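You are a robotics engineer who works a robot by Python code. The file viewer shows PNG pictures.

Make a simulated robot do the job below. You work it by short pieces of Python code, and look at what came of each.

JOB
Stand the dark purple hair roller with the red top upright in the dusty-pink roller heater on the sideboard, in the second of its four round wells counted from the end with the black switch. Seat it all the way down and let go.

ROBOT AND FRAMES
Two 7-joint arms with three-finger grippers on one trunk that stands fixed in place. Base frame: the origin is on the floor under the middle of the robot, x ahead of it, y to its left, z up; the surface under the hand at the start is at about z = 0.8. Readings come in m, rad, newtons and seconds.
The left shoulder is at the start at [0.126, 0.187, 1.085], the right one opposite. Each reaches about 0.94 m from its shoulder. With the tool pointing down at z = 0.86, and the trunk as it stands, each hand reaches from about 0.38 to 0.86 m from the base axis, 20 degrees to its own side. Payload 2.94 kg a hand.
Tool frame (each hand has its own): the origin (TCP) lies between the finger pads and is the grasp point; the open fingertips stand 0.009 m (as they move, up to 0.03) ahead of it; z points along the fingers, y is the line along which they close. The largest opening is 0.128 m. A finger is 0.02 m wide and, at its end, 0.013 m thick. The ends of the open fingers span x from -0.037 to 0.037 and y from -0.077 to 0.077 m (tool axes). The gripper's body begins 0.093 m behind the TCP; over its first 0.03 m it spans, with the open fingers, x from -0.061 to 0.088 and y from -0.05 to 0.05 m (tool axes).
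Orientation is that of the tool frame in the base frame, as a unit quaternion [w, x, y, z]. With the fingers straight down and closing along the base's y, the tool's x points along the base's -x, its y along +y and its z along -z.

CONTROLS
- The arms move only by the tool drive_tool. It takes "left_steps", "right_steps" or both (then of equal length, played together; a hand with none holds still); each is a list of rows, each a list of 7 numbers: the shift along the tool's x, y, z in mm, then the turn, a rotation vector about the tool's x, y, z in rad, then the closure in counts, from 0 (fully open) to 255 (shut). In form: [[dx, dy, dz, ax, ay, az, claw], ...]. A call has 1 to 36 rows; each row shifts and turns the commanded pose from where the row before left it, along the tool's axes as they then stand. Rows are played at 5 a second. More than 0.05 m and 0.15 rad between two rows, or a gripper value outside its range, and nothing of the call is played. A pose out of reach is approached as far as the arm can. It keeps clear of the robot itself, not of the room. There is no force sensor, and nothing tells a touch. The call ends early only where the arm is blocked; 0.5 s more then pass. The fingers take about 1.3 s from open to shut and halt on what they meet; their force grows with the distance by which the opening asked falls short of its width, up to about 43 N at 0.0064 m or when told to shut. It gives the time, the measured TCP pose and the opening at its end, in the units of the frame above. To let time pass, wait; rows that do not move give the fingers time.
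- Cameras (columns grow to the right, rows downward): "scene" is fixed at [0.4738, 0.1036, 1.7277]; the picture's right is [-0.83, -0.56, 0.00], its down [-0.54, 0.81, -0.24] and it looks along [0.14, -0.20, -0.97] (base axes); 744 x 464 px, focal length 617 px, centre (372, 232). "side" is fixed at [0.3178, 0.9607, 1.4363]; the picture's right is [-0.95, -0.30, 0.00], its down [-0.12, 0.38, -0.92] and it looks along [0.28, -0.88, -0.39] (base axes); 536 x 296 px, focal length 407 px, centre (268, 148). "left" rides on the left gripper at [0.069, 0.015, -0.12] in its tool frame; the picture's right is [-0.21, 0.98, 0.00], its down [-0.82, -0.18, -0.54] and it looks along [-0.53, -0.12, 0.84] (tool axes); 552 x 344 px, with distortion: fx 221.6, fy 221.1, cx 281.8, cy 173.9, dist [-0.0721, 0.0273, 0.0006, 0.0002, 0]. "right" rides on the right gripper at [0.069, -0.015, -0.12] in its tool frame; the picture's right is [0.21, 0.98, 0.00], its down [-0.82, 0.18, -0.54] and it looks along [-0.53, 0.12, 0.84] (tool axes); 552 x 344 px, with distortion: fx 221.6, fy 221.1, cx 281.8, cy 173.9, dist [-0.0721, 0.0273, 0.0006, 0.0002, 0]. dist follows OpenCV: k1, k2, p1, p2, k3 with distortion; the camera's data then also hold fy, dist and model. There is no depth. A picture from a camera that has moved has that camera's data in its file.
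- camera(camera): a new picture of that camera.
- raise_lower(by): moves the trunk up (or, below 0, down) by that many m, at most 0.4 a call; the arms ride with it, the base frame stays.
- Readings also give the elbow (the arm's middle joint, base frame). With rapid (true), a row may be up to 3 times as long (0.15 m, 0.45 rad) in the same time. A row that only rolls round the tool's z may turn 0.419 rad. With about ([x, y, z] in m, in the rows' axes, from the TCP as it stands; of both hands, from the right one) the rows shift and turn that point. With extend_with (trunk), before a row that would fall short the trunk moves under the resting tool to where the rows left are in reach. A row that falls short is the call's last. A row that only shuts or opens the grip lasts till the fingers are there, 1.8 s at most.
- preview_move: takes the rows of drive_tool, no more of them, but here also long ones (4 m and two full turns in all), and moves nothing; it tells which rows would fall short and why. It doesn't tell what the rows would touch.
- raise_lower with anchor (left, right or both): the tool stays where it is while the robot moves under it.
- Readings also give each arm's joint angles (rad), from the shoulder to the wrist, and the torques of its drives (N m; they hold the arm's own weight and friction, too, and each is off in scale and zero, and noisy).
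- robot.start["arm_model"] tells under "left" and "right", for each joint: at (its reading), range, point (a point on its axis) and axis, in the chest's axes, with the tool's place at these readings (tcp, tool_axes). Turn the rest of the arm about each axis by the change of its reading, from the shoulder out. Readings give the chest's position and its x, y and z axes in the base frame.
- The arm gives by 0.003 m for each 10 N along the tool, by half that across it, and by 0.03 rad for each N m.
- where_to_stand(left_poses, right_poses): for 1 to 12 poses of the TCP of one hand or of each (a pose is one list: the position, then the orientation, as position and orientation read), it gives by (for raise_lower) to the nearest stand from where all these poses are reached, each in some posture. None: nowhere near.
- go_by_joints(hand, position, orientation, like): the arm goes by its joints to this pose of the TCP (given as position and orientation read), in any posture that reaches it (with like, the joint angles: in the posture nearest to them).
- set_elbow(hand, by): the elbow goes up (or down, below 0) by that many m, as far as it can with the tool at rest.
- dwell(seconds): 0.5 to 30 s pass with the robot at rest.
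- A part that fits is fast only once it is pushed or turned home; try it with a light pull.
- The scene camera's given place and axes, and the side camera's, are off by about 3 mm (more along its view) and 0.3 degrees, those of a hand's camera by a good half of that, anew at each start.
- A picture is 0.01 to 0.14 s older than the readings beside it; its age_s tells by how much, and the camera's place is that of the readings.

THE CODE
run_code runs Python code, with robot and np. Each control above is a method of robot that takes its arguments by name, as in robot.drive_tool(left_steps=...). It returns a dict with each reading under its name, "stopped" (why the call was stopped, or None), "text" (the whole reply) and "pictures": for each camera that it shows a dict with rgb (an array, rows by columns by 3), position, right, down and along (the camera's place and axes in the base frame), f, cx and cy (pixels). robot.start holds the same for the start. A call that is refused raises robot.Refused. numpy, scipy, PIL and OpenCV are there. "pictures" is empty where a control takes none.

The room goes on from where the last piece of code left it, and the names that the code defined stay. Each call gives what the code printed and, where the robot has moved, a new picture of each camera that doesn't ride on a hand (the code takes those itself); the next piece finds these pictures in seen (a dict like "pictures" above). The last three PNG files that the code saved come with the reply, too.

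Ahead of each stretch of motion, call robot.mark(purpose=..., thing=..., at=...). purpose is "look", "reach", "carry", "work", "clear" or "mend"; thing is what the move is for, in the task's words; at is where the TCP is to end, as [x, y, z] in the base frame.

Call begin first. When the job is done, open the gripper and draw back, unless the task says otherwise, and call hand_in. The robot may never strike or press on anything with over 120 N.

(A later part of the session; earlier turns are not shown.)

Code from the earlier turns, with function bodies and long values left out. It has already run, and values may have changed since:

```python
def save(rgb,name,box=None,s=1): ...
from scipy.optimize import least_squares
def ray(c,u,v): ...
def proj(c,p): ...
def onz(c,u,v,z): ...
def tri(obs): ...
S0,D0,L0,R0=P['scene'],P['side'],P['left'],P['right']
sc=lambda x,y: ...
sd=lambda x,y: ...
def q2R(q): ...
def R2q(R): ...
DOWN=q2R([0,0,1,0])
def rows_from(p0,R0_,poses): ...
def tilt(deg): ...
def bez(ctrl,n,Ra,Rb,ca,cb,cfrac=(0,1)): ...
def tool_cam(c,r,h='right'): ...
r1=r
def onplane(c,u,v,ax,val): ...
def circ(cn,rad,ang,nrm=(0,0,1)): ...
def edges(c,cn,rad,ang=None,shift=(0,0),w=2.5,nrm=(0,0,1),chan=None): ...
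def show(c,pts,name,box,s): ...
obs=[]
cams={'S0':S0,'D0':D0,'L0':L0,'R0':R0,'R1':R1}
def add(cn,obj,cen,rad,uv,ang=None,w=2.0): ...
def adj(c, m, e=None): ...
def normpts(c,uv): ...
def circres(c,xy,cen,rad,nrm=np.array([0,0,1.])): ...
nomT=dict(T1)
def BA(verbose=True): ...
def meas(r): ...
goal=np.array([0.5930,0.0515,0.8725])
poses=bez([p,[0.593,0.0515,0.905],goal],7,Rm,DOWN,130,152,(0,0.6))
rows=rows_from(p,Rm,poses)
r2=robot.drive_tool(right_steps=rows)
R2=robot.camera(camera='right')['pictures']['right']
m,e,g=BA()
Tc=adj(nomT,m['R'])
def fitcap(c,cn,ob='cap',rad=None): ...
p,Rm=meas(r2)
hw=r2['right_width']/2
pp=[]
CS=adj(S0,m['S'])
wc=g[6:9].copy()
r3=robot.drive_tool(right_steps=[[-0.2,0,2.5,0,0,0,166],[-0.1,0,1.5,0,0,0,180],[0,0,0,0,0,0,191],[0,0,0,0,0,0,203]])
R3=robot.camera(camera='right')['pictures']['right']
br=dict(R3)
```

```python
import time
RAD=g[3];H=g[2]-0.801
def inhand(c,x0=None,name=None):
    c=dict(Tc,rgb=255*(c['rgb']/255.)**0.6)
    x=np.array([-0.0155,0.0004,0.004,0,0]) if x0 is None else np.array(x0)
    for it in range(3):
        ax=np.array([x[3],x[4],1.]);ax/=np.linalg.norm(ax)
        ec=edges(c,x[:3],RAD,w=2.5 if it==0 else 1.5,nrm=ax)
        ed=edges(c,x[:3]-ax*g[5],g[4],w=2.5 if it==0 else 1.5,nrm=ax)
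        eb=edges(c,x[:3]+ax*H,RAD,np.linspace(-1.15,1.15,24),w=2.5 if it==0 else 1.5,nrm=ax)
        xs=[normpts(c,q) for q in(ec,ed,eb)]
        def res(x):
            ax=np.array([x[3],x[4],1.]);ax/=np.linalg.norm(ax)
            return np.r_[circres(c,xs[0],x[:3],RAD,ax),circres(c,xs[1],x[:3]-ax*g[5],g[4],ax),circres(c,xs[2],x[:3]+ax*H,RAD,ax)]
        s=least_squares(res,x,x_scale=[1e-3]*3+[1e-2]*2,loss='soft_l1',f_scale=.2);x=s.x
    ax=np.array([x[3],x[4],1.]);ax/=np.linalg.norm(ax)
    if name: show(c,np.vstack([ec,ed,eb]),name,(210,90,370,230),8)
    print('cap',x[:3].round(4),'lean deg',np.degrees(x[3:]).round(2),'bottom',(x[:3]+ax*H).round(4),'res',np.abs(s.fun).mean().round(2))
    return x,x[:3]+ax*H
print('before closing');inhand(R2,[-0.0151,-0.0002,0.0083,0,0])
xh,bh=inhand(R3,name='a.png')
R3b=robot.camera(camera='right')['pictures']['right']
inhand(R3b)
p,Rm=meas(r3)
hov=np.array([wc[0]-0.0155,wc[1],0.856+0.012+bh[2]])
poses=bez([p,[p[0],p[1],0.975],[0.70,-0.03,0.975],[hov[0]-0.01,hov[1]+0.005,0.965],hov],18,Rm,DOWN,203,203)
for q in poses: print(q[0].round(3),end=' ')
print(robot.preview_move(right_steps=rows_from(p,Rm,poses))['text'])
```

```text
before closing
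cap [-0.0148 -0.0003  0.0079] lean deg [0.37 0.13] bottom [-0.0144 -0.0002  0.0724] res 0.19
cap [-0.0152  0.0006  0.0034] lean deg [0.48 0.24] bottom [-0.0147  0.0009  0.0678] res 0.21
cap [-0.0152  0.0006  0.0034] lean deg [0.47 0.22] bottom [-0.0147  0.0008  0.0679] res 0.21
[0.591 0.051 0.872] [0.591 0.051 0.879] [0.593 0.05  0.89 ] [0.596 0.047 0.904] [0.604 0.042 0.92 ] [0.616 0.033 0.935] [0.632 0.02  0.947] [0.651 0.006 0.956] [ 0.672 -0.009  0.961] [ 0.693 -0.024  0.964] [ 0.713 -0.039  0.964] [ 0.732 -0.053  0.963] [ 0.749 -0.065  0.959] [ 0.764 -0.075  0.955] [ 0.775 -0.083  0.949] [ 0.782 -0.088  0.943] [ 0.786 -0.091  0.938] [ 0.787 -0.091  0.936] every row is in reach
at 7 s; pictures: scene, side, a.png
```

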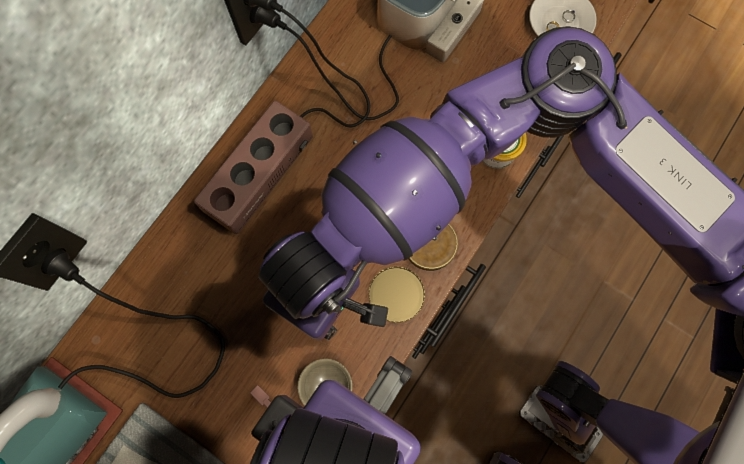

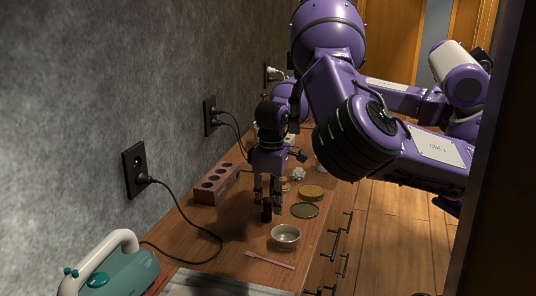

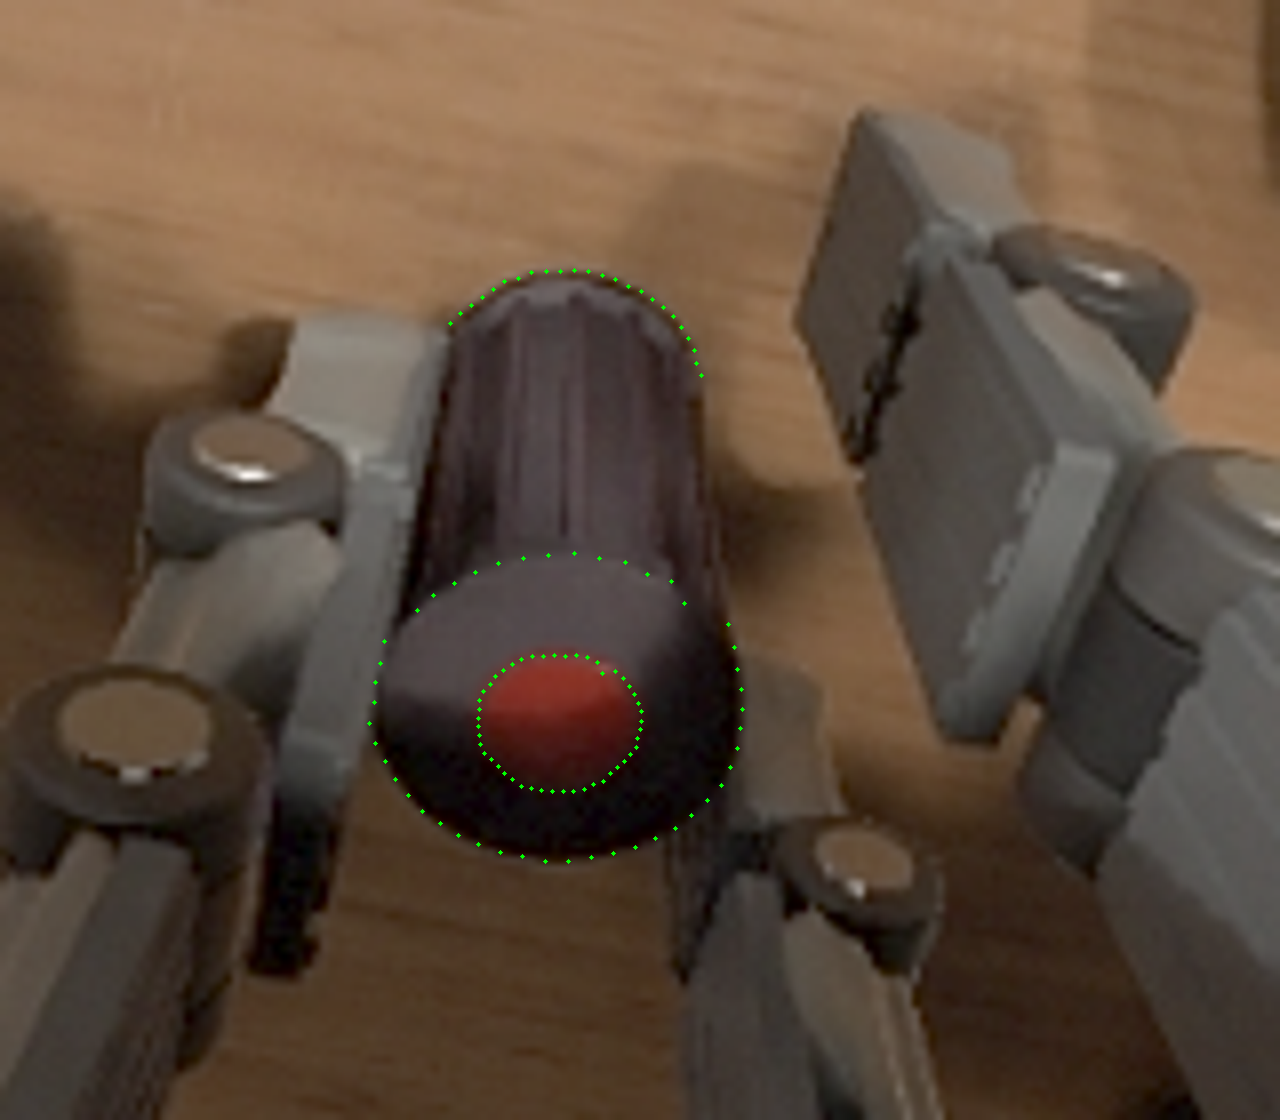

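```python
hov=np.array([wc[0]-0.015,wc[1]-0.0005,0.856+0.015+bh[2]])
poses=bez([p,[p[0],p[1],0.975],[0.70,-0.03,0.975],[hov[0]-0.01,hov[1]+0.005,0.968],hov],18,Rm,DOWN,203,203)
robot.mark(purpose='carry',thing='dark purple hair roller with the red top',at=hov.tolist())
r4=robot.drive_tool(right_steps=rows_from(p,Rm,poses));print(r4['text'],hov)
R4=robot.camera(camera='right')['pictures']['right']
xh,bh=inhand(R4,xh)
save(255*(R4['rgb']/255.)**0.7,'a.png',(150,40,420,260),5)
save(robot.camera(camera='side')['pictures']['side']['rgb'],'b.png',(170,70,300,215),7)
```

```text
time_s: 10.8
left_position: [0.4622, 0.1584, 1.1475]
left_orientation: [0.0, -0.001, 1.0, 0.0]
left_width: 0.1278
left_joint angles: [2.503, 1.393, -1.044, 1.925, -0.958, 2.012, -1.855]
left_joint torques: [15.99, 1.61, 6.66, -4.06, 0.45, -0.08, -0.13]
left_elbow: [0.3535, 0.4345, 1.2258]
right_position: [0.7891, -0.0914, 0.9391]
right_orientation: [0.0, -0.002, 1.0, -0.002]
right_width: 0.0304
right_joint angles: [2.278, 0.714, -1.361, 0.738, -1.478, 1.688, -2.613]
right_joint torques: [37.35, 5.35, 7.63, -1.01, 0.05, 0.02, 0.0]
right_elbow: [0.4844, -0.2316, 1.1345]
right joints allow a turn about the tool's z of: [5.585, -0.349]
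trunk travel left (down, up): [-0.275, 0.272]
chest position: [0.0777, 0.0001, 1.0728]
chest axes: [[0.8107, 0.0, -0.5854], [0.0, 1.0, 0.0001], [0.5854, -0.0001, 0.8107]] [ 0.78739831 -0.09154441  0.93882408]
cap [-0.0158  0.0007  0.0042] lean deg [-0.46  0.36] bottom [-0.0163  0.0011  0.0687] res 0.31
at 11 s; pictures: scene, side, a.png, b.png
```

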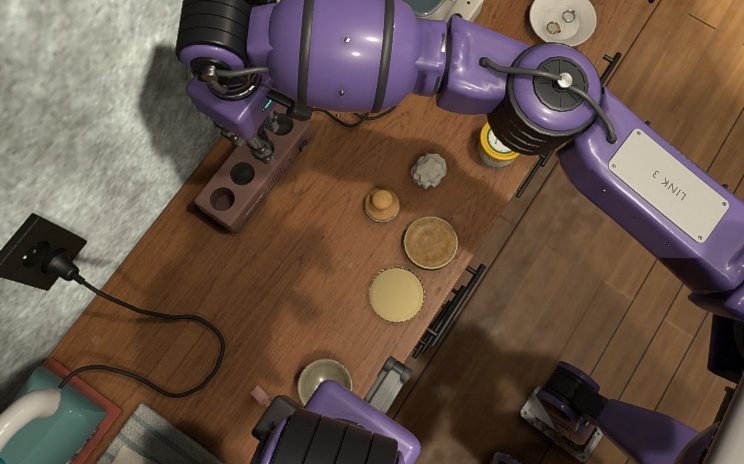

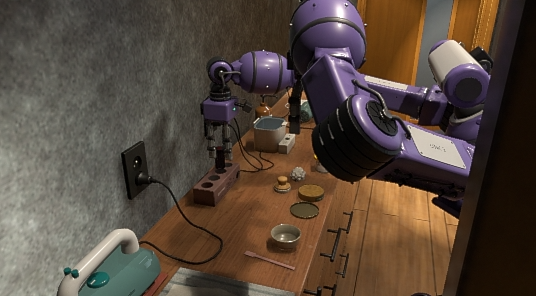

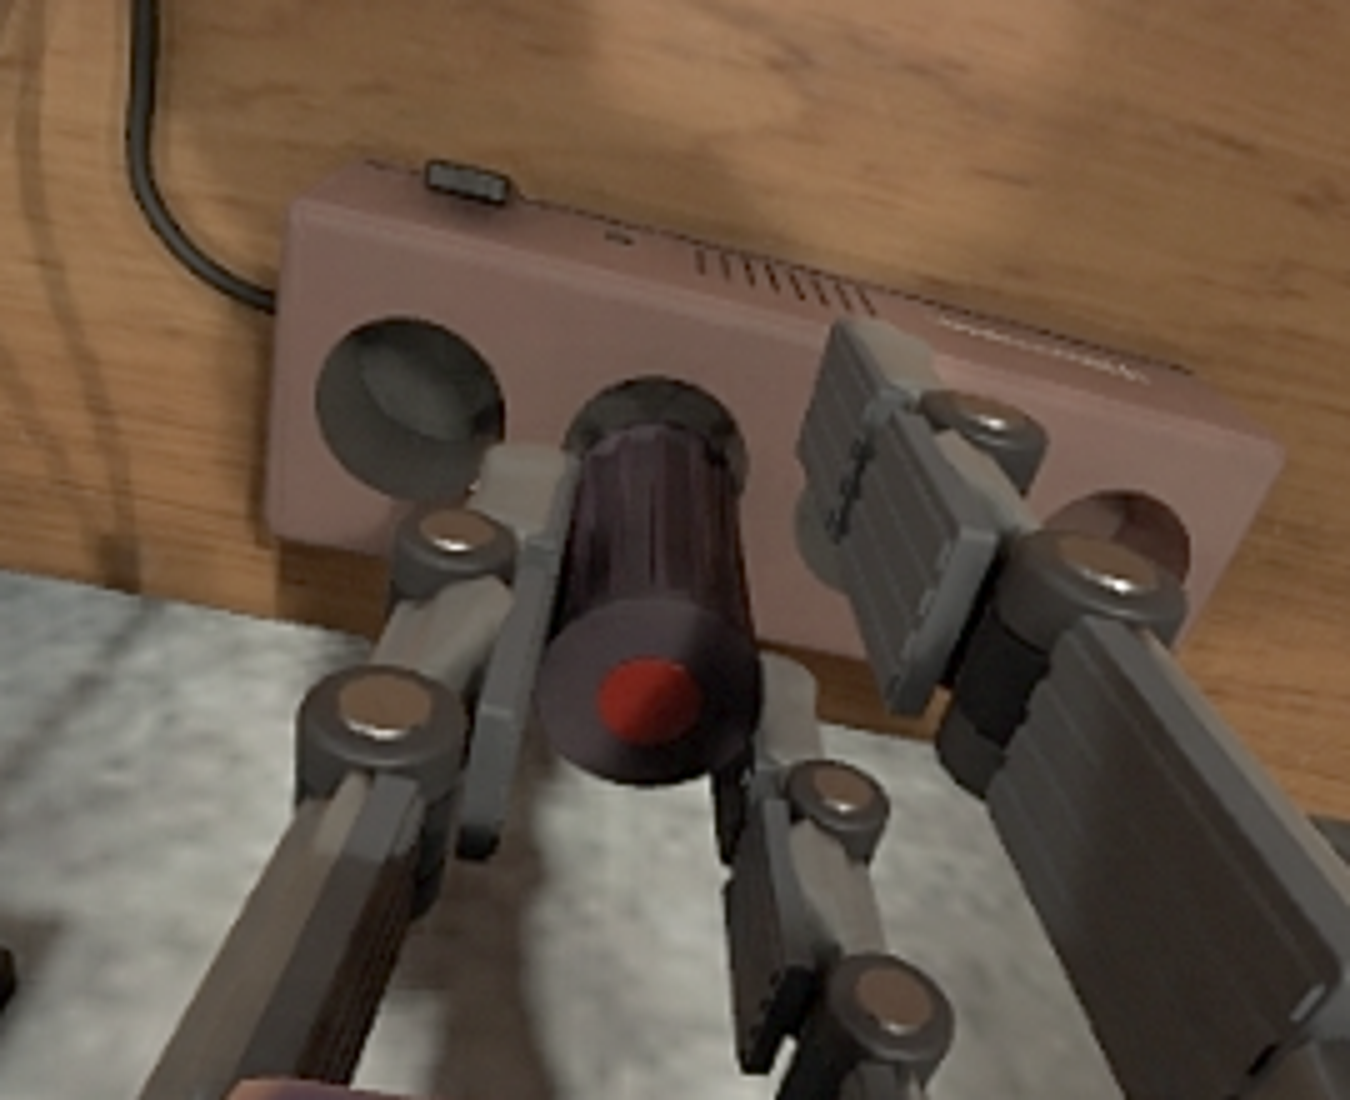

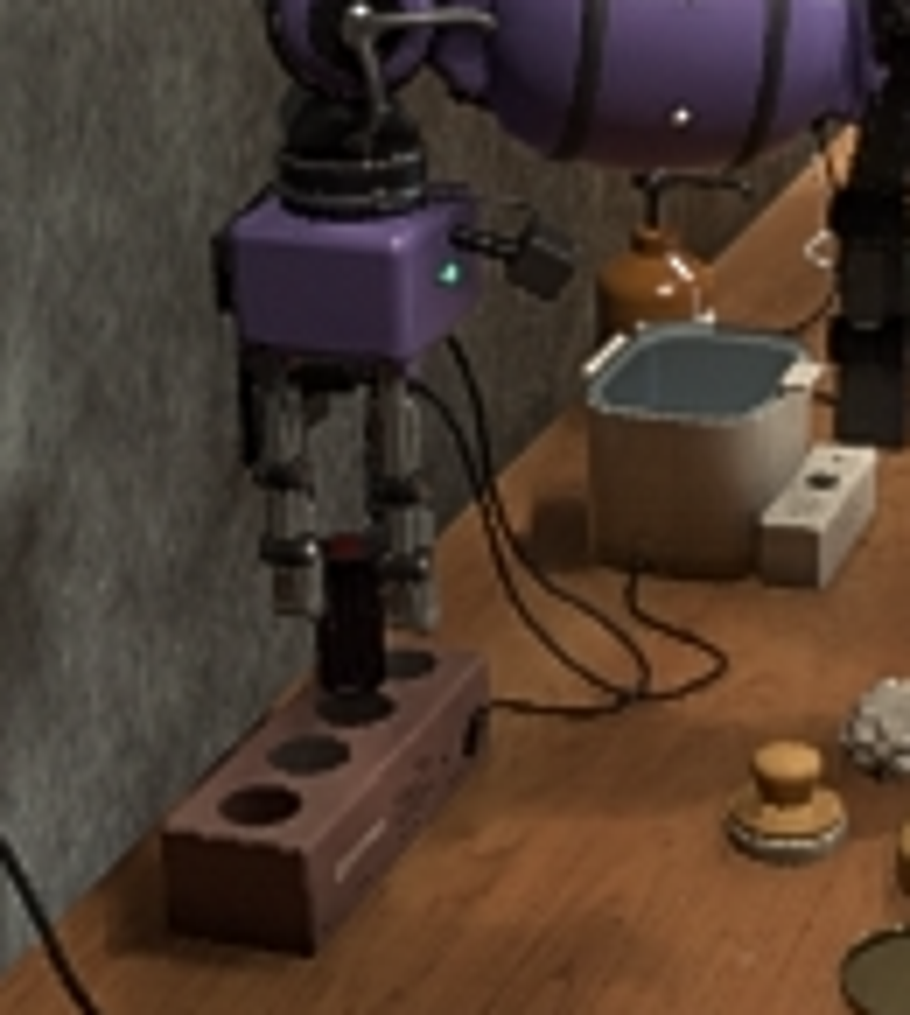

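```python
cams['R4']=R4
d=np.radians
wj=lambda j: wc+j*np.array([g[9],g[10],0])
ea=add('R4','w1',wj(-1),0.018,(150+410/5,40+410/5),ang=np.r_[np.linspace(d(100),d(380),44)],w=3)
eb=add('R4','w2',wj(0),0.018,(150+656/5,40+462/5),ang=np.linspace(d(105),d(260),26),w=3)
C4n=adj(R4,m['R'])
sh=np.array((150+656/5,40+462/5))-proj(R4,wj(0))[0]
ec=add('R4','w4',wj(2),0.018,proj(R4,wj(2))[0]+sh,ang=np.linspace(d(70),d(200),18),w=3)
show(dict(R4,rgb=255*(R4['rgb']/255.)**0.7),np.vstack([ea,eb,ec]),'a.png',(195,85,405,210),7)
m,e,g=BA()
wc=g[6:9].copy();RAD=g[3]
Tc=adj(nomT,m['R']);C4=adj(R4,m['R'],e['R4'])
# well in the tool frame through the same camera
Mb=np.array([C4['right'],C4['down'],C4['along']]).T;Mt=np.array([Tc['right'],Tc['down'],Tc['along']]).T
Rtb=Mt@Mb.T
well_t=Rtb@(wc-C4['position'])+Tc['position'];print('well in tool',well_t.round(4),'down in tool',(Rtb@[0,0,-1]).round(4))
inhand(R3,xh);xh,bh=inhand(R4,xh,name='b.png')
for nm,c in(('R3',R3),('R4',R4)):
    im=c['rgb'].astype(float);mk=(im[...,0]>2.2*im[...,1]+8)&(im[...,0]>25);mk[:160]=0;mk[200:]=0;mk[:,:260]=0;mk[:,300:]=0
    yy,xx=np.nonzero(mk);print(nm,xx.mean(),yy.mean(),len(xx))
```

```text
cost 65.32616873139344
roller [0.6063 0.0514 0.8659 0.0158 0.0068 0.0012] 
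well [ 0.802  -0.0907  0.8563  0.001   0.0479  0.018 ] 
sd [0.002  0.0017 0.0025 0.0001 0.0001 0.0002 0.0022 0.0019 0.0025 0.0001
 0.0002 0.0001]
S [-0.0007  0.0006  0.0072 -0.0017  0.0004  0.0003]
D [ 0.0007  0.0018 -0.0029 -0.0036  0.0036  0.0016]
L [ 0.0001 -0.0007 -0.0032 -0.0004  0.0005 -0.    ]
R [-0.0013  0.0019 -0.0007  0.0002 -0.0013  0.0007]
L0 [-0.0002  0.      0.      0.0003 -0.0006  0.0003]
R0 [ 0.0003 -0.0001 -0.0002 -0.0015 -0.0006 -0.0015]
R1 [-0.0006 -0.0004 -0.     -0.0009  0.0009 -0.0003]
R2 [ 0.0003  0.0005  0.0004  0.0015 -0.0008  0.0005]
R4 [ 0.0001 -0.0001  0.      0.0002  0.0006 -0.0005]
well in tool [-0.0135  0.0009  0.0808] down in tool [0.0017 0.0037 1.    ]
cap [-0.0152  0.0007  0.003 ] lean deg [0.45 0.26] bottom [-0.0147  0.001   0.0675] res 0.21
cap [-0.0157  0.0008  0.0038] lean deg [-0.41  0.54] bottom [-0.0162  0.0014  0.0683] res 0.31
R3 279.0882352941176 177.77450980392157 204
R4 277.61290322580646 178.7557603686636 217
at 11 s; pictures: a.png, b.png
```

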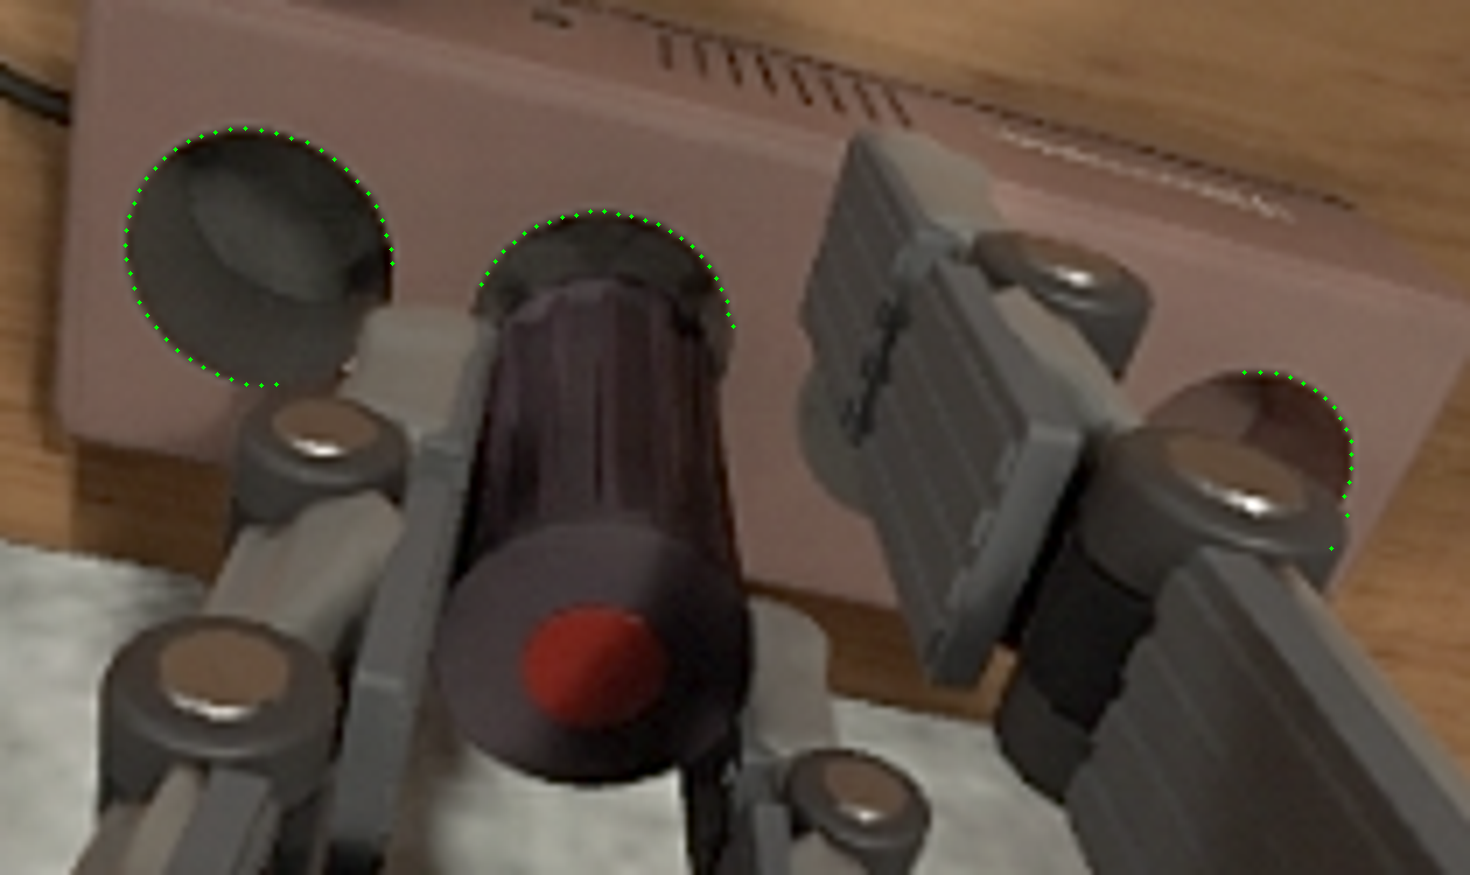

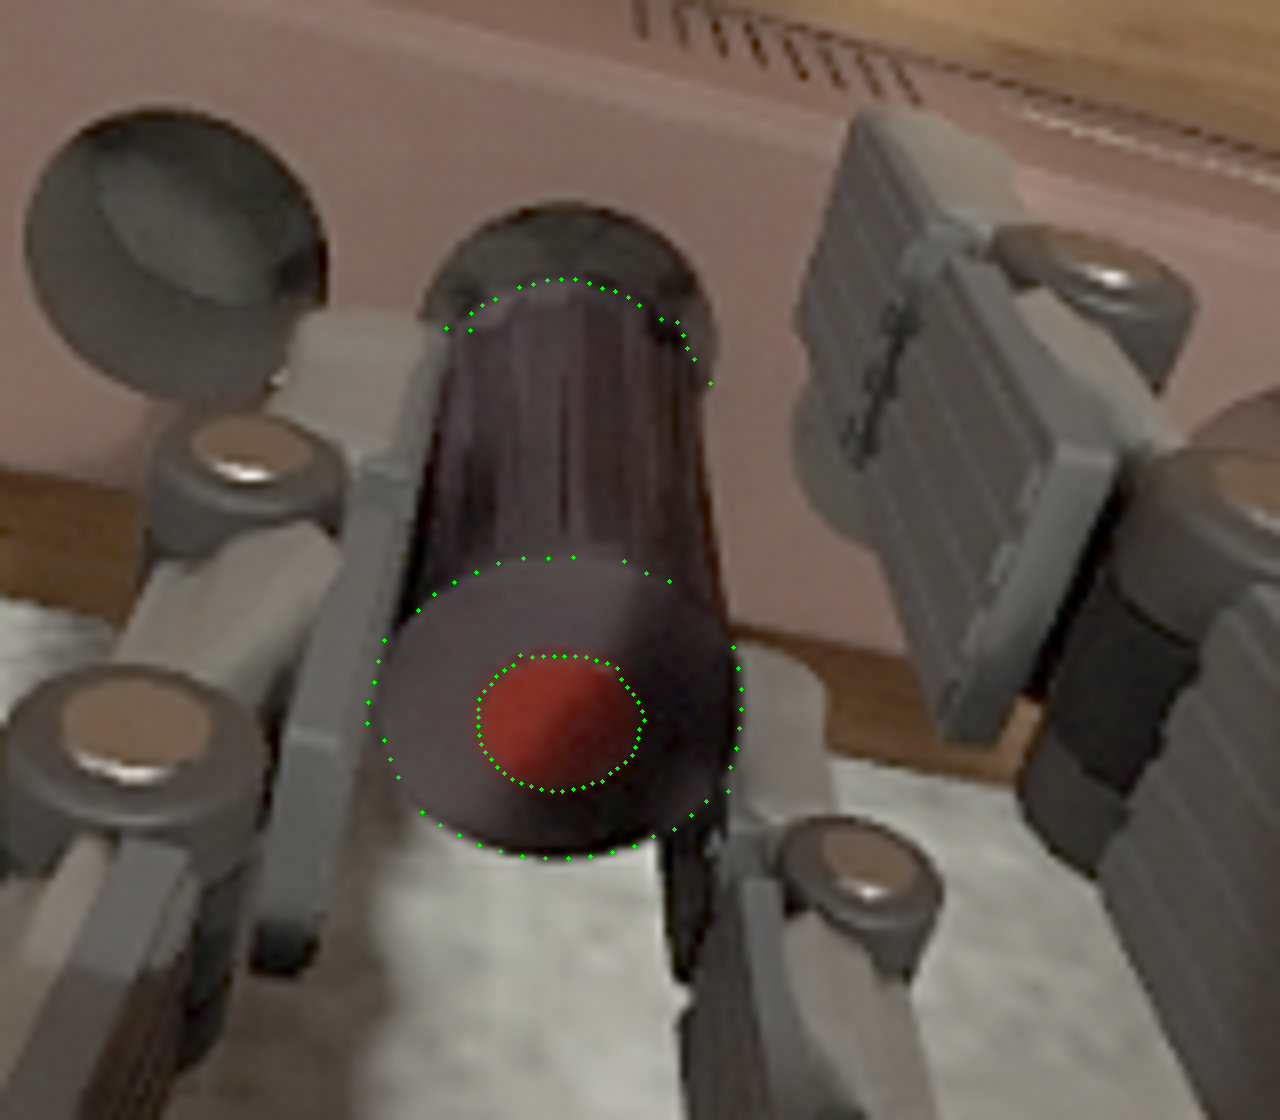

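```python
xh,bh=inhand(R3,xh)
def wellfit(c,guess,name=None):
    c=dict(Tc,rgb=c['rgb']);x=np.array(guess,float)
    nb=Rtb@[0,0,1.];st=Rtb@[g[9],g[10],0]
    A={-1:np.linspace(d(-100),d(150),40),0:np.linspace(d(-70),d(70),24)}
    for it in range(3):
        es={j:edges(c,x+j*st,0.018,A[j]+np.pi,w=3 if it==0 else 1.5,nrm=nb) for j in A}
        xs={j:normpts(c,es[j]) for j in A}
        s=least_squares(lambda q:np.concatenate([circres(c,xs[j],q+j*st,0.018,nb) for j in A]),x,x_scale=1e-3,loss='cauchy',f_scale=.2);x=s.x
    if name: show(dict(c,rgb=255*(c['rgb']/255.)**0.6),np.vstack(list(es.values())),name,(195,85,385,215),7)
    print('well in tool',x.round(4),'res',np.median(np.abs(s.fun)).round(2));return x
wellfit(R4,well_t,'b.png')
p4,Rm4=meas(r4)
robot.mark(purpose='carry',thing='dark purple hair roller with the red top',at=[0.788,-0.0914,0.928])
r5=robot.drive_tool(right_steps=[[0.6,0,3,0,0,0,203],[0.5,0,5,0,0,0,203],[0.1,0,3,0,0,0,203]]);print(r5['text'])
R5=robot.camera(camera='right')['pictures']['right']
p5,Rm5=meas(r5)
w5=wellfit(R5,well_t-Rm4.inv().apply(p5-p4),'a.png');print('offset',(w5-bh).round(4))
```

```text
cap [-0.0152  0.0007  0.003 ] lean deg [0.46 0.25] bottom [-0.0147  0.001   0.0675] res 0.21
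well in tool [-0.0134  0.0009  0.0806] res 0.11
time_s: 11.7
left_position: [0.4622, 0.1586, 1.1475]
left_orientation: [0.0, -0.001, 1.0, 0.0]
left_width: 0.1278
left_joint angles: [2.503, 1.393, -1.044, 1.925, -0.958, 2.014, -1.855]
left_joint torques: [16.45, 1.32, 6.87, -4.14, 0.45, -0.11, -0.16]
left_elbow: [0.3535, 0.4345, 1.2258]
right_position: [0.7874, -0.0903, 0.9273]
right_orientation: [0.0, -0.002, 1.0, -0.002]
right_width: 0.0304
right_joint angles: [2.26, 0.724, -1.361, 0.773, -1.48, 1.672, -2.594]
right_joint torques: [37.91, 5.55, 8.02, -0.81, 0.05, 0.06, 0.06]
right_elbow: [0.4873, -0.2403, 1.1305]
right joints allow a turn about the tool's z of: [5.585, -0.349]
trunk travel left (down, up): [-0.275, 0.272]
chest position: [0.0778, 0.0002, 1.0728]
chest axes: [[0.8107, 0.0, -0.5855], [0.0, 1.0, 0.0], [0.5855, 0.0, 0.8107]]
well in tool [-0.0158 -0.      0.07  ] res 0.11
offset [-0.0011 -0.001   0.0025]
at 12 s; pictures: scene, side, b.png, a.png
```

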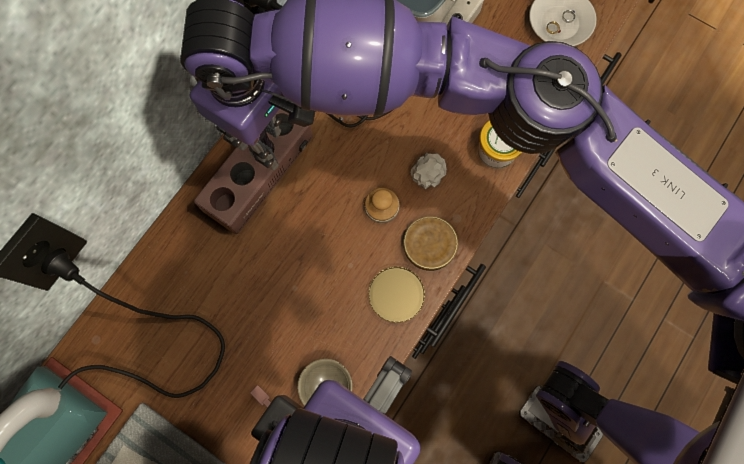

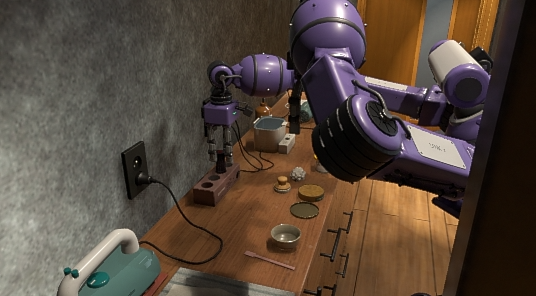

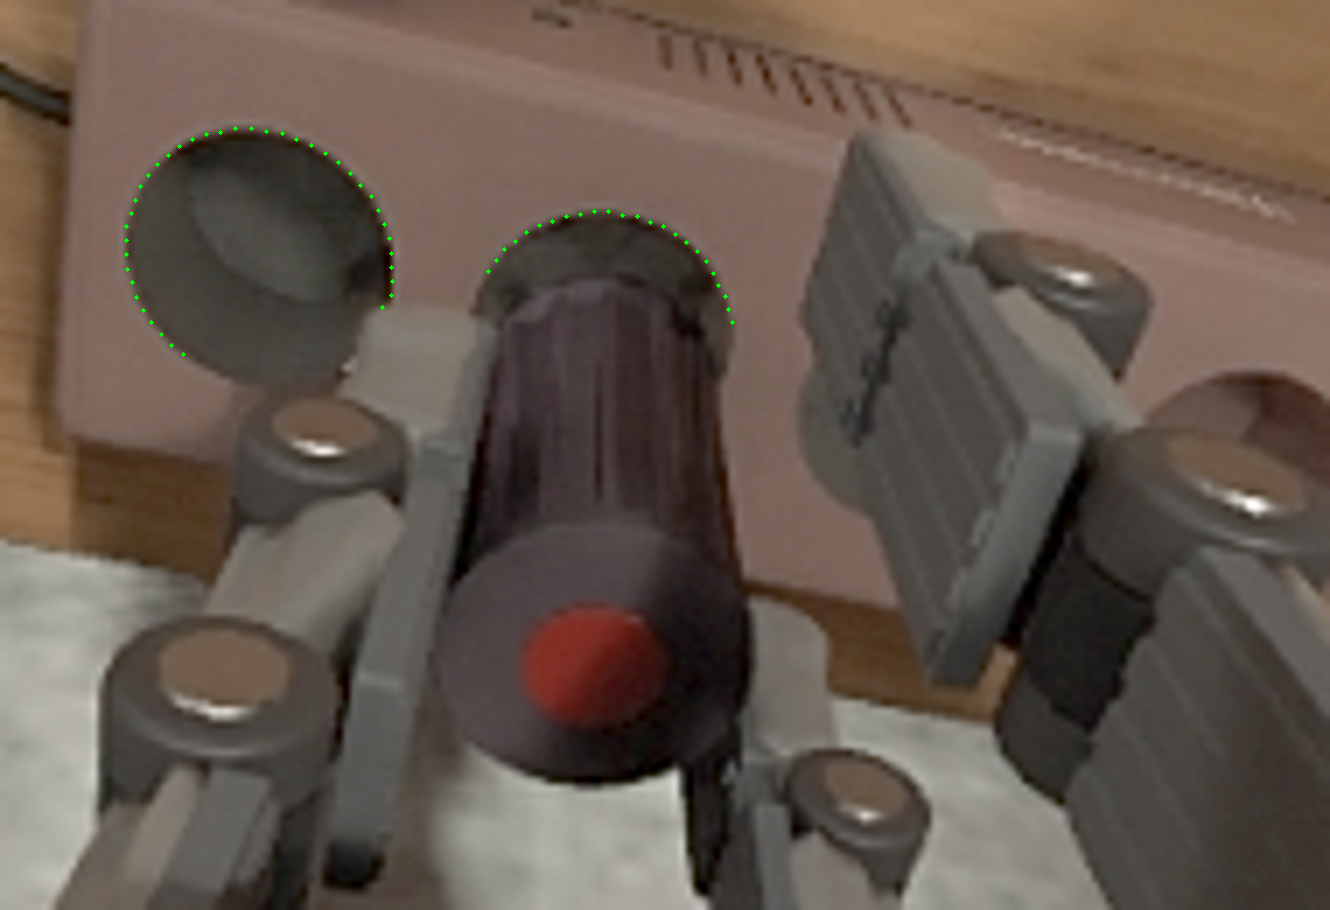

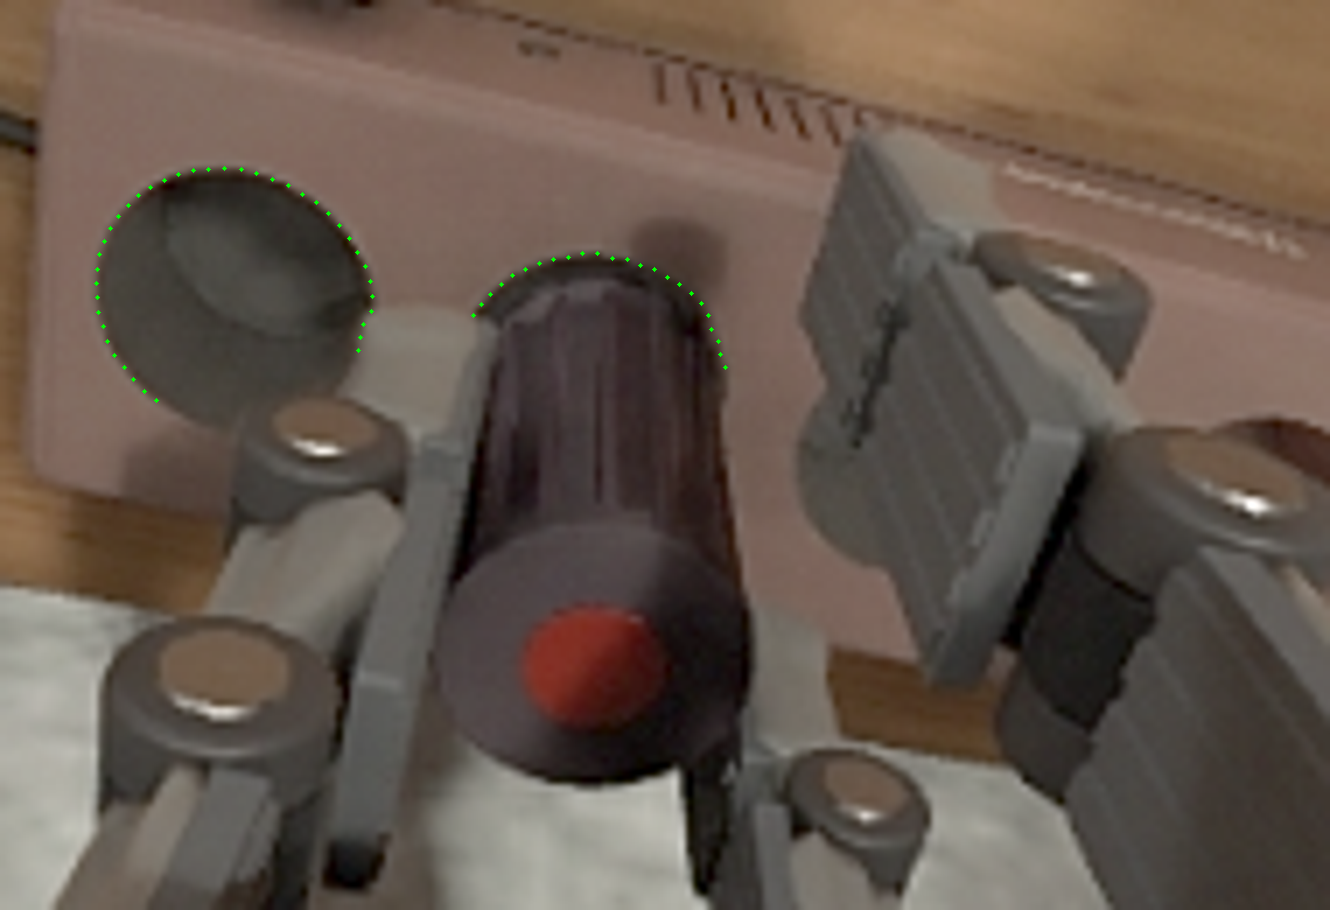

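```python
robot.mark(purpose='carry',thing='dark purple hair roller with the red top',at=[0.788,-0.0912,0.890])
r6=robot.drive_tool(right_steps=[[-0.9,-0.8,1,0,0,0,203],[0,0,3,0,0,0,203],[0,0,6,0,0,0,203],[0,0,8,0,0,0,203],[0,0,8,0,0,0,203],[0,0,6,0,0,0,203],[0,0,3.5,0,0,0,203],[0,0,2,0,0,0,203]]);print(r6['text'])
R6=robot.camera(camera='right')['pictures']['right']
p6,Rm6=meas(r6)
w6=wellfit(R6,w5-Rm5.inv().apply(p6-p5),'a.png');print('offset',(w6-bh).round(4))
save(robot.camera(camera='side')['pictures']['side']['rgb'],'b.png',(180,120,270,215),10)
```

```text
time_s: 13.7
left_position: [0.4622, 0.1585, 1.1475]
left_orientation: [0.0, -0.001, 1.0, 0.0]
left_width: 0.1278
left_joint angles: [2.503, 1.393, -1.044, 1.925, -0.958, 2.014, -1.855]
left_joint torques: [16.19, 1.45, 7.01, -4.06, 0.48, -0.09, -0.17]
left_elbow: [0.3535, 0.4345, 1.2258]
right_position: [0.7867, -0.0917, 0.8908]
right_orientation: [0.0, -0.002, 1.0, -0.002]
right_width: 0.0304
right_joint angles: [2.208, 0.726, -1.367, 0.799, -1.492, 1.62, -2.583]
right_joint torques: [37.15, 5.75, 8.12, -0.41, 0.02, 0.03, 0.04]
right_elbow: [0.4856, -0.2466, 1.1113]
right joints allow a turn about the tool's z of: [5.585, -0.349]
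trunk travel left (down, up): [-0.275, 0.272]
chest position: [0.0777, 0.0002, 1.0728]
chest axes: [[0.8107, 0.0, -0.5855], [0.0, 1.0, 0.0], [0.5855, 0.0, 0.8107]]
well in tool [-0.0144  0.0013  0.0329] res 0.12
offset [ 0.0003  0.0003 -0.0345]
at 14 s; pictures: scene, side, a.png, b.png
```

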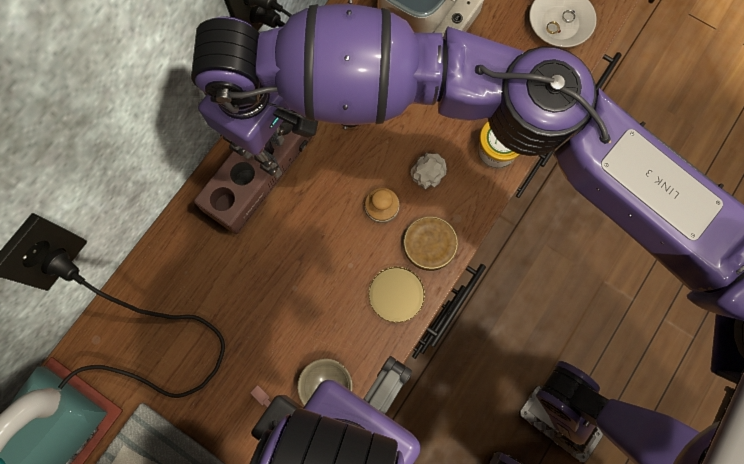

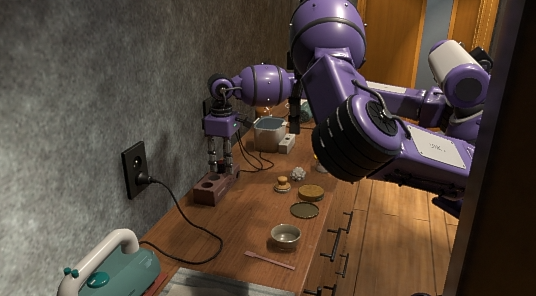

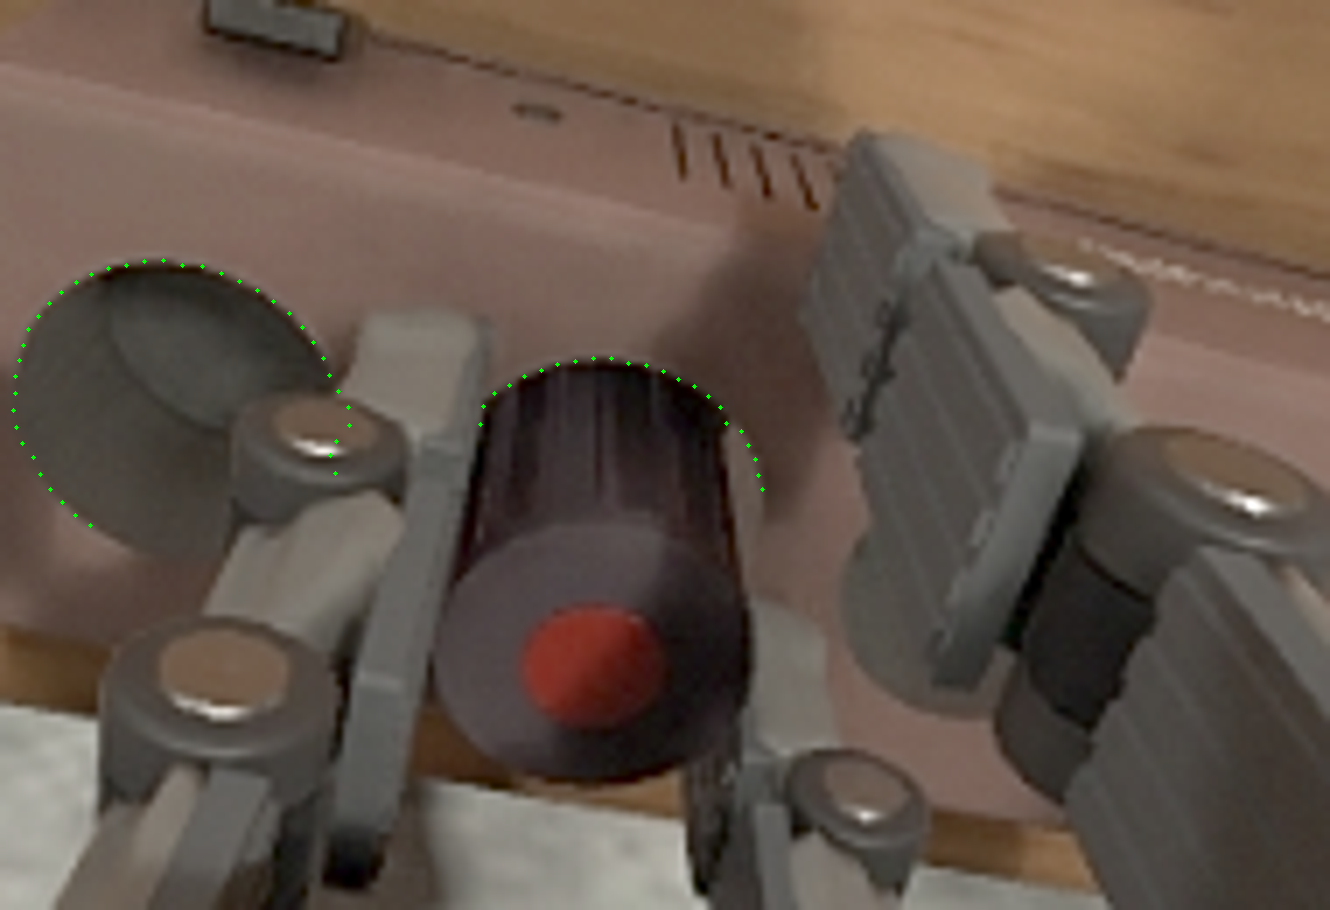

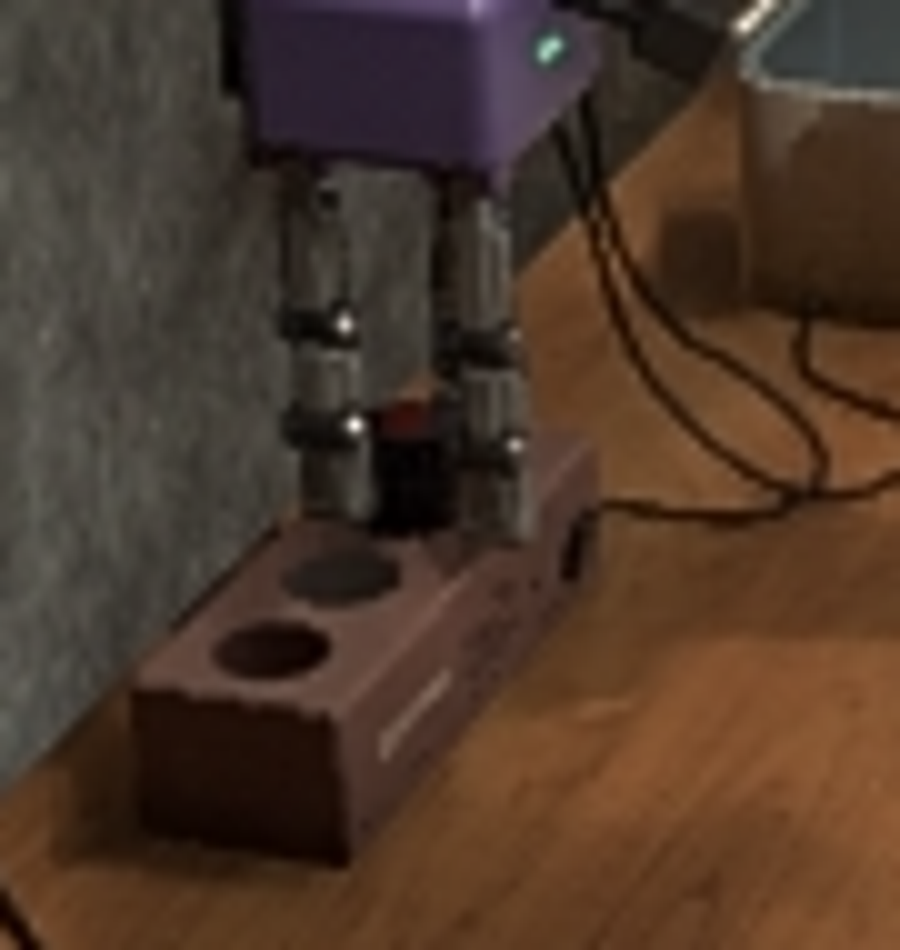

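```python
robot.mark(purpose='clear',thing='dark purple hair roller with the red top',at=p6.tolist())
r7=robot.drive_tool(right_steps=[[0,0,0,0,0,0,140]]);print(r7['text'])
R7=robot.camera(camera='right')['pictures']['right']
w7=wellfit(R7,w6,'a.png')
def capfit(c,x):
    c=dict(Tc,rgb=255*(c['rgb']/255.)**0.6);x=np.array(x[:3]);ax=np.array([0,0,1.])
    for it in range(3):
        ec=edges(c,x,RAD,w=3 if it==0 else 1.5);ed=edges(c,x-ax*g[5],g[4],w=3 if it==0 else 1.5)
        xs=[normpts(c,q) for q in(ec,ed)]
        x=least_squares(lambda x:np.r_[circres(c,xs[0],x,RAD,ax),circres(c,xs[1],x-ax*g[5],g[4],ax)],x,x_scale=1e-3,loss='cauchy',f_scale=.2).x
    return x
c6,c7=capfit(R6,xh),capfit(R7,xh)
print('held',(w6-c6).round(4),'released',(w7-c7).round(4),'expected stick-out',H-0.034)
```

```text
time_s: 14.5
left_position: [0.4622, 0.1585, 1.1475]
left_orientation: [0.0, -0.001, 1.0, 0.0]
left_width: 0.1278
left_joint angles: [2.503, 1.393, -1.044, 1.925, -0.958, 2.014, -1.855]
left_joint torques: [16.34, 1.07, 6.78, -4.22, 0.48, -0.11, -0.17]
left_elbow: [0.3535, 0.4345, 1.2258]
right_position: [0.7866, -0.0918, 0.8907]
right_orientation: [0.0, -0.002, 1.0, -0.002]
right_width: 0.0571
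right_joint angles: [2.208, 0.726, -1.367, 0.799, -1.494, 1.62, -2.583]
right_joint torques: [37.87, 5.54, 8.15, -0.74, 0.08, 0.09, 0.02]
right_elbow: [0.4856, -0.2466, 1.1113]
right joints allow a turn about the tool's z of: [5.585, -0.349]
trunk travel left (down, up): [-0.275, 0.272]
chest position: [0.0777, 0.0002, 1.0728]
chest axes: [[0.8107, 0.0, -0.5854], [0.0, 1.0, 0.0], [0.5854, 0.0, 0.8107]]
well in tool [-0.0145  0.0014  0.0331] res 0.2
held [0.0012 0.0006 0.0295] released [0.0004 0.0007 0.0297] expected stick-out 0.03047237082614898
at 15 s; pictures: scene, side, a.png
```

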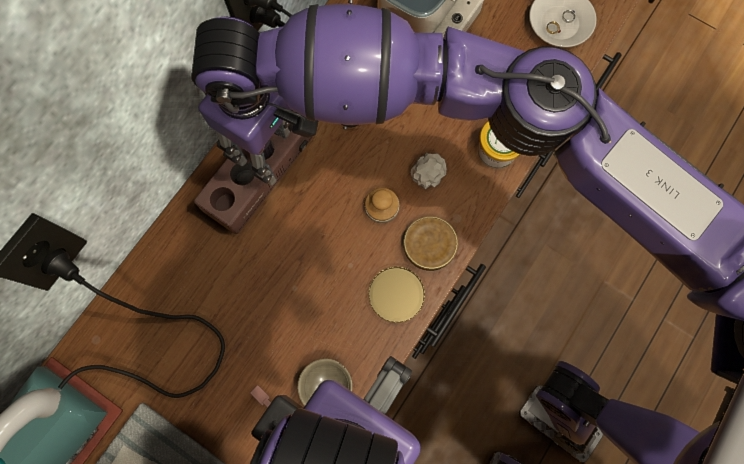

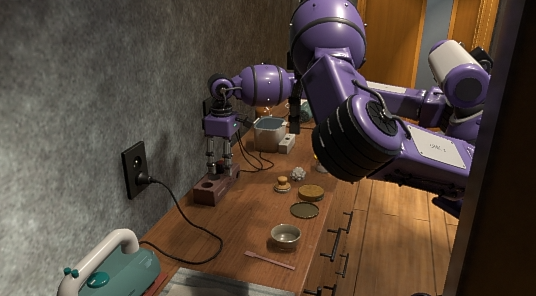

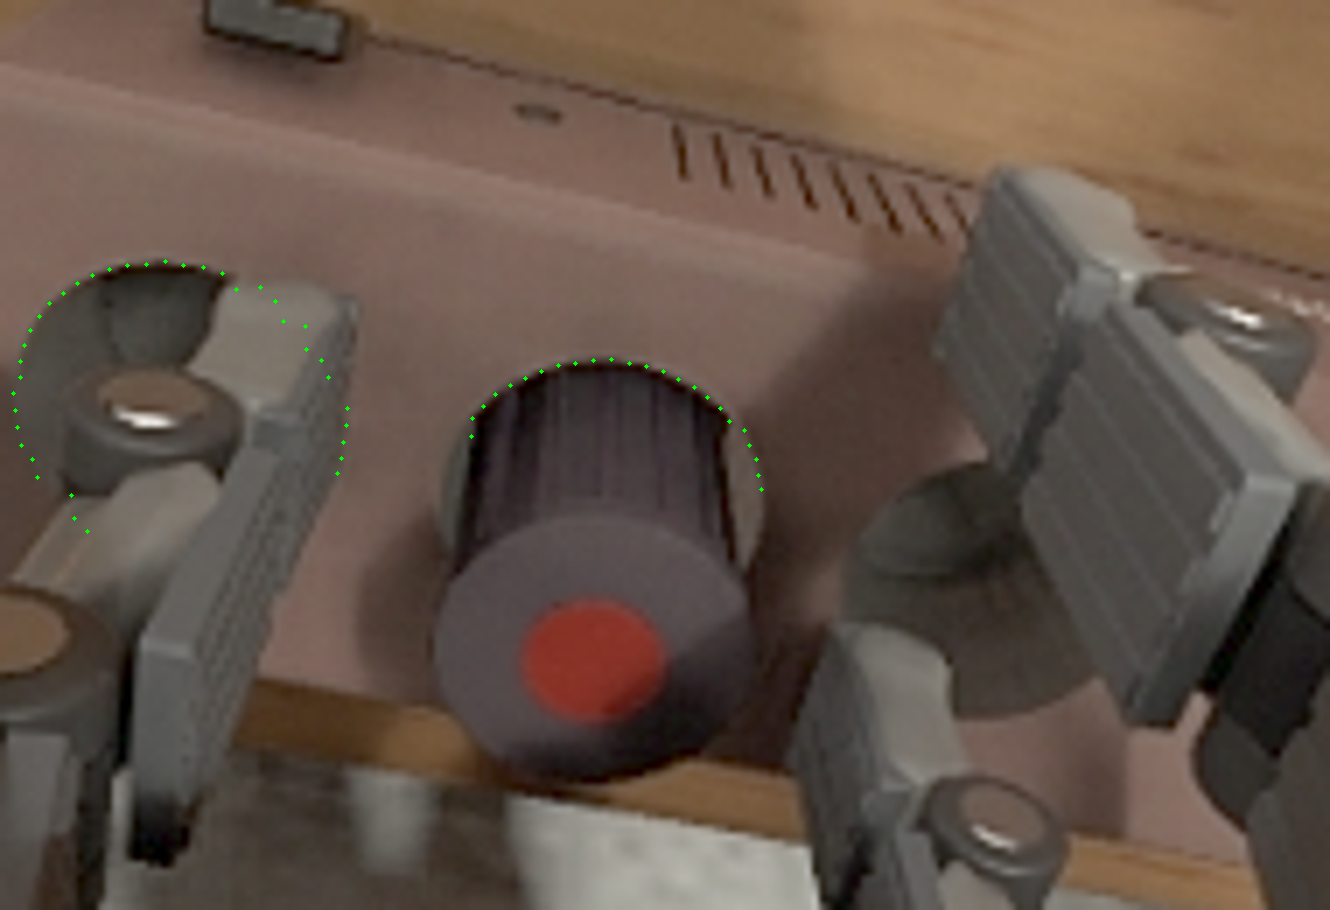

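```python
p7,Rm7=meas(r7)
goal=np.array([0.65,-0.14,1.01])
poses=bez([p7,p7+[0,0,0.06],p7+[-0.02,0,0.10],goal],12,Rm7,Rm7,140,0,(0.5,1))
rows=rows_from(p7,Rm7,poses)
pv=robot.preview_move(right_steps=rows)['text'];print(pv,[q[0].round(3).tolist() for q in poses[:6]])
if 'every row is in reach' in pv:
    robot.mark(purpose='clear',thing='dark purple hair roller with the red top',at=goal.tolist())
    r8=robot.drive_tool(right_steps=rows);print(r8['text'])
    R8=robot.camera(camera='right')['pictures']['right'];S8=robot.camera(camera='scene')['pictures']['scene'];D8=robot.camera(camera='side')['pictures']['side']
    save(R8['rgb'],'a.png',None,2.4)
    save(np.hstack([S0['rgb'][80:260,170:340],S8['rgb'][80:260,170:340]]),'b.png',None,4)
    save(np.hstack([D0['rgb'][140:230,180:280],D8['rgb'][140:230,180:280]]),'c.png',None,7)
```

```text
every row is in reach [[0.787, -0.092, 0.894], [0.786, -0.092, 0.905], [0.784, -0.092, 0.921], [0.778, -0.093, 0.942], [0.764, -0.097, 0.963], [0.744, -0.104, 0.98]]
time_s: 17.3
left_position: [0.4622, 0.1584, 1.1475]
left_orientation: [0.0, -0.001, 1.0, 0.0]
left_width: 0.1278
left_joint angles: [2.494, 1.391, -1.037, 1.927, -0.96, 2.014, -1.855]
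left_joint torques: [17.02, 1.25, 6.93, -3.82, 0.41, -0.04, -0.18]
left_elbow: [0.3535, 0.4345, 1.2258]
right_position: [0.6504, -0.1394, 1.0106]
right_orientation: [-0.003, -0.001, 1.0, -0.002]
right_width: 0.1282
right_joint angles: [2.311, 1.154, -1.29, 1.51, -1.335, 1.777, -2.239]
right_joint torques: [29.73, 3.49, 11.42, -2.0, 0.16, 0.12, 0.06]
right_elbow: [0.425, -0.3749, 1.1716]
right joints allow a turn about the tool's z of: [5.411, -0.698]
trunk travel left (down, up): [-0.275, 0.272]
chest position: [0.0787, -0.0004, 1.0744]
chest axes: [[0.8113, 0.0, -0.5846], [0.0, 1.0, 0.0001], [0.5846, -0.0001, 0.8113]]
at 17 s; pictures: scene, side, a.png, b.png, c.png
```

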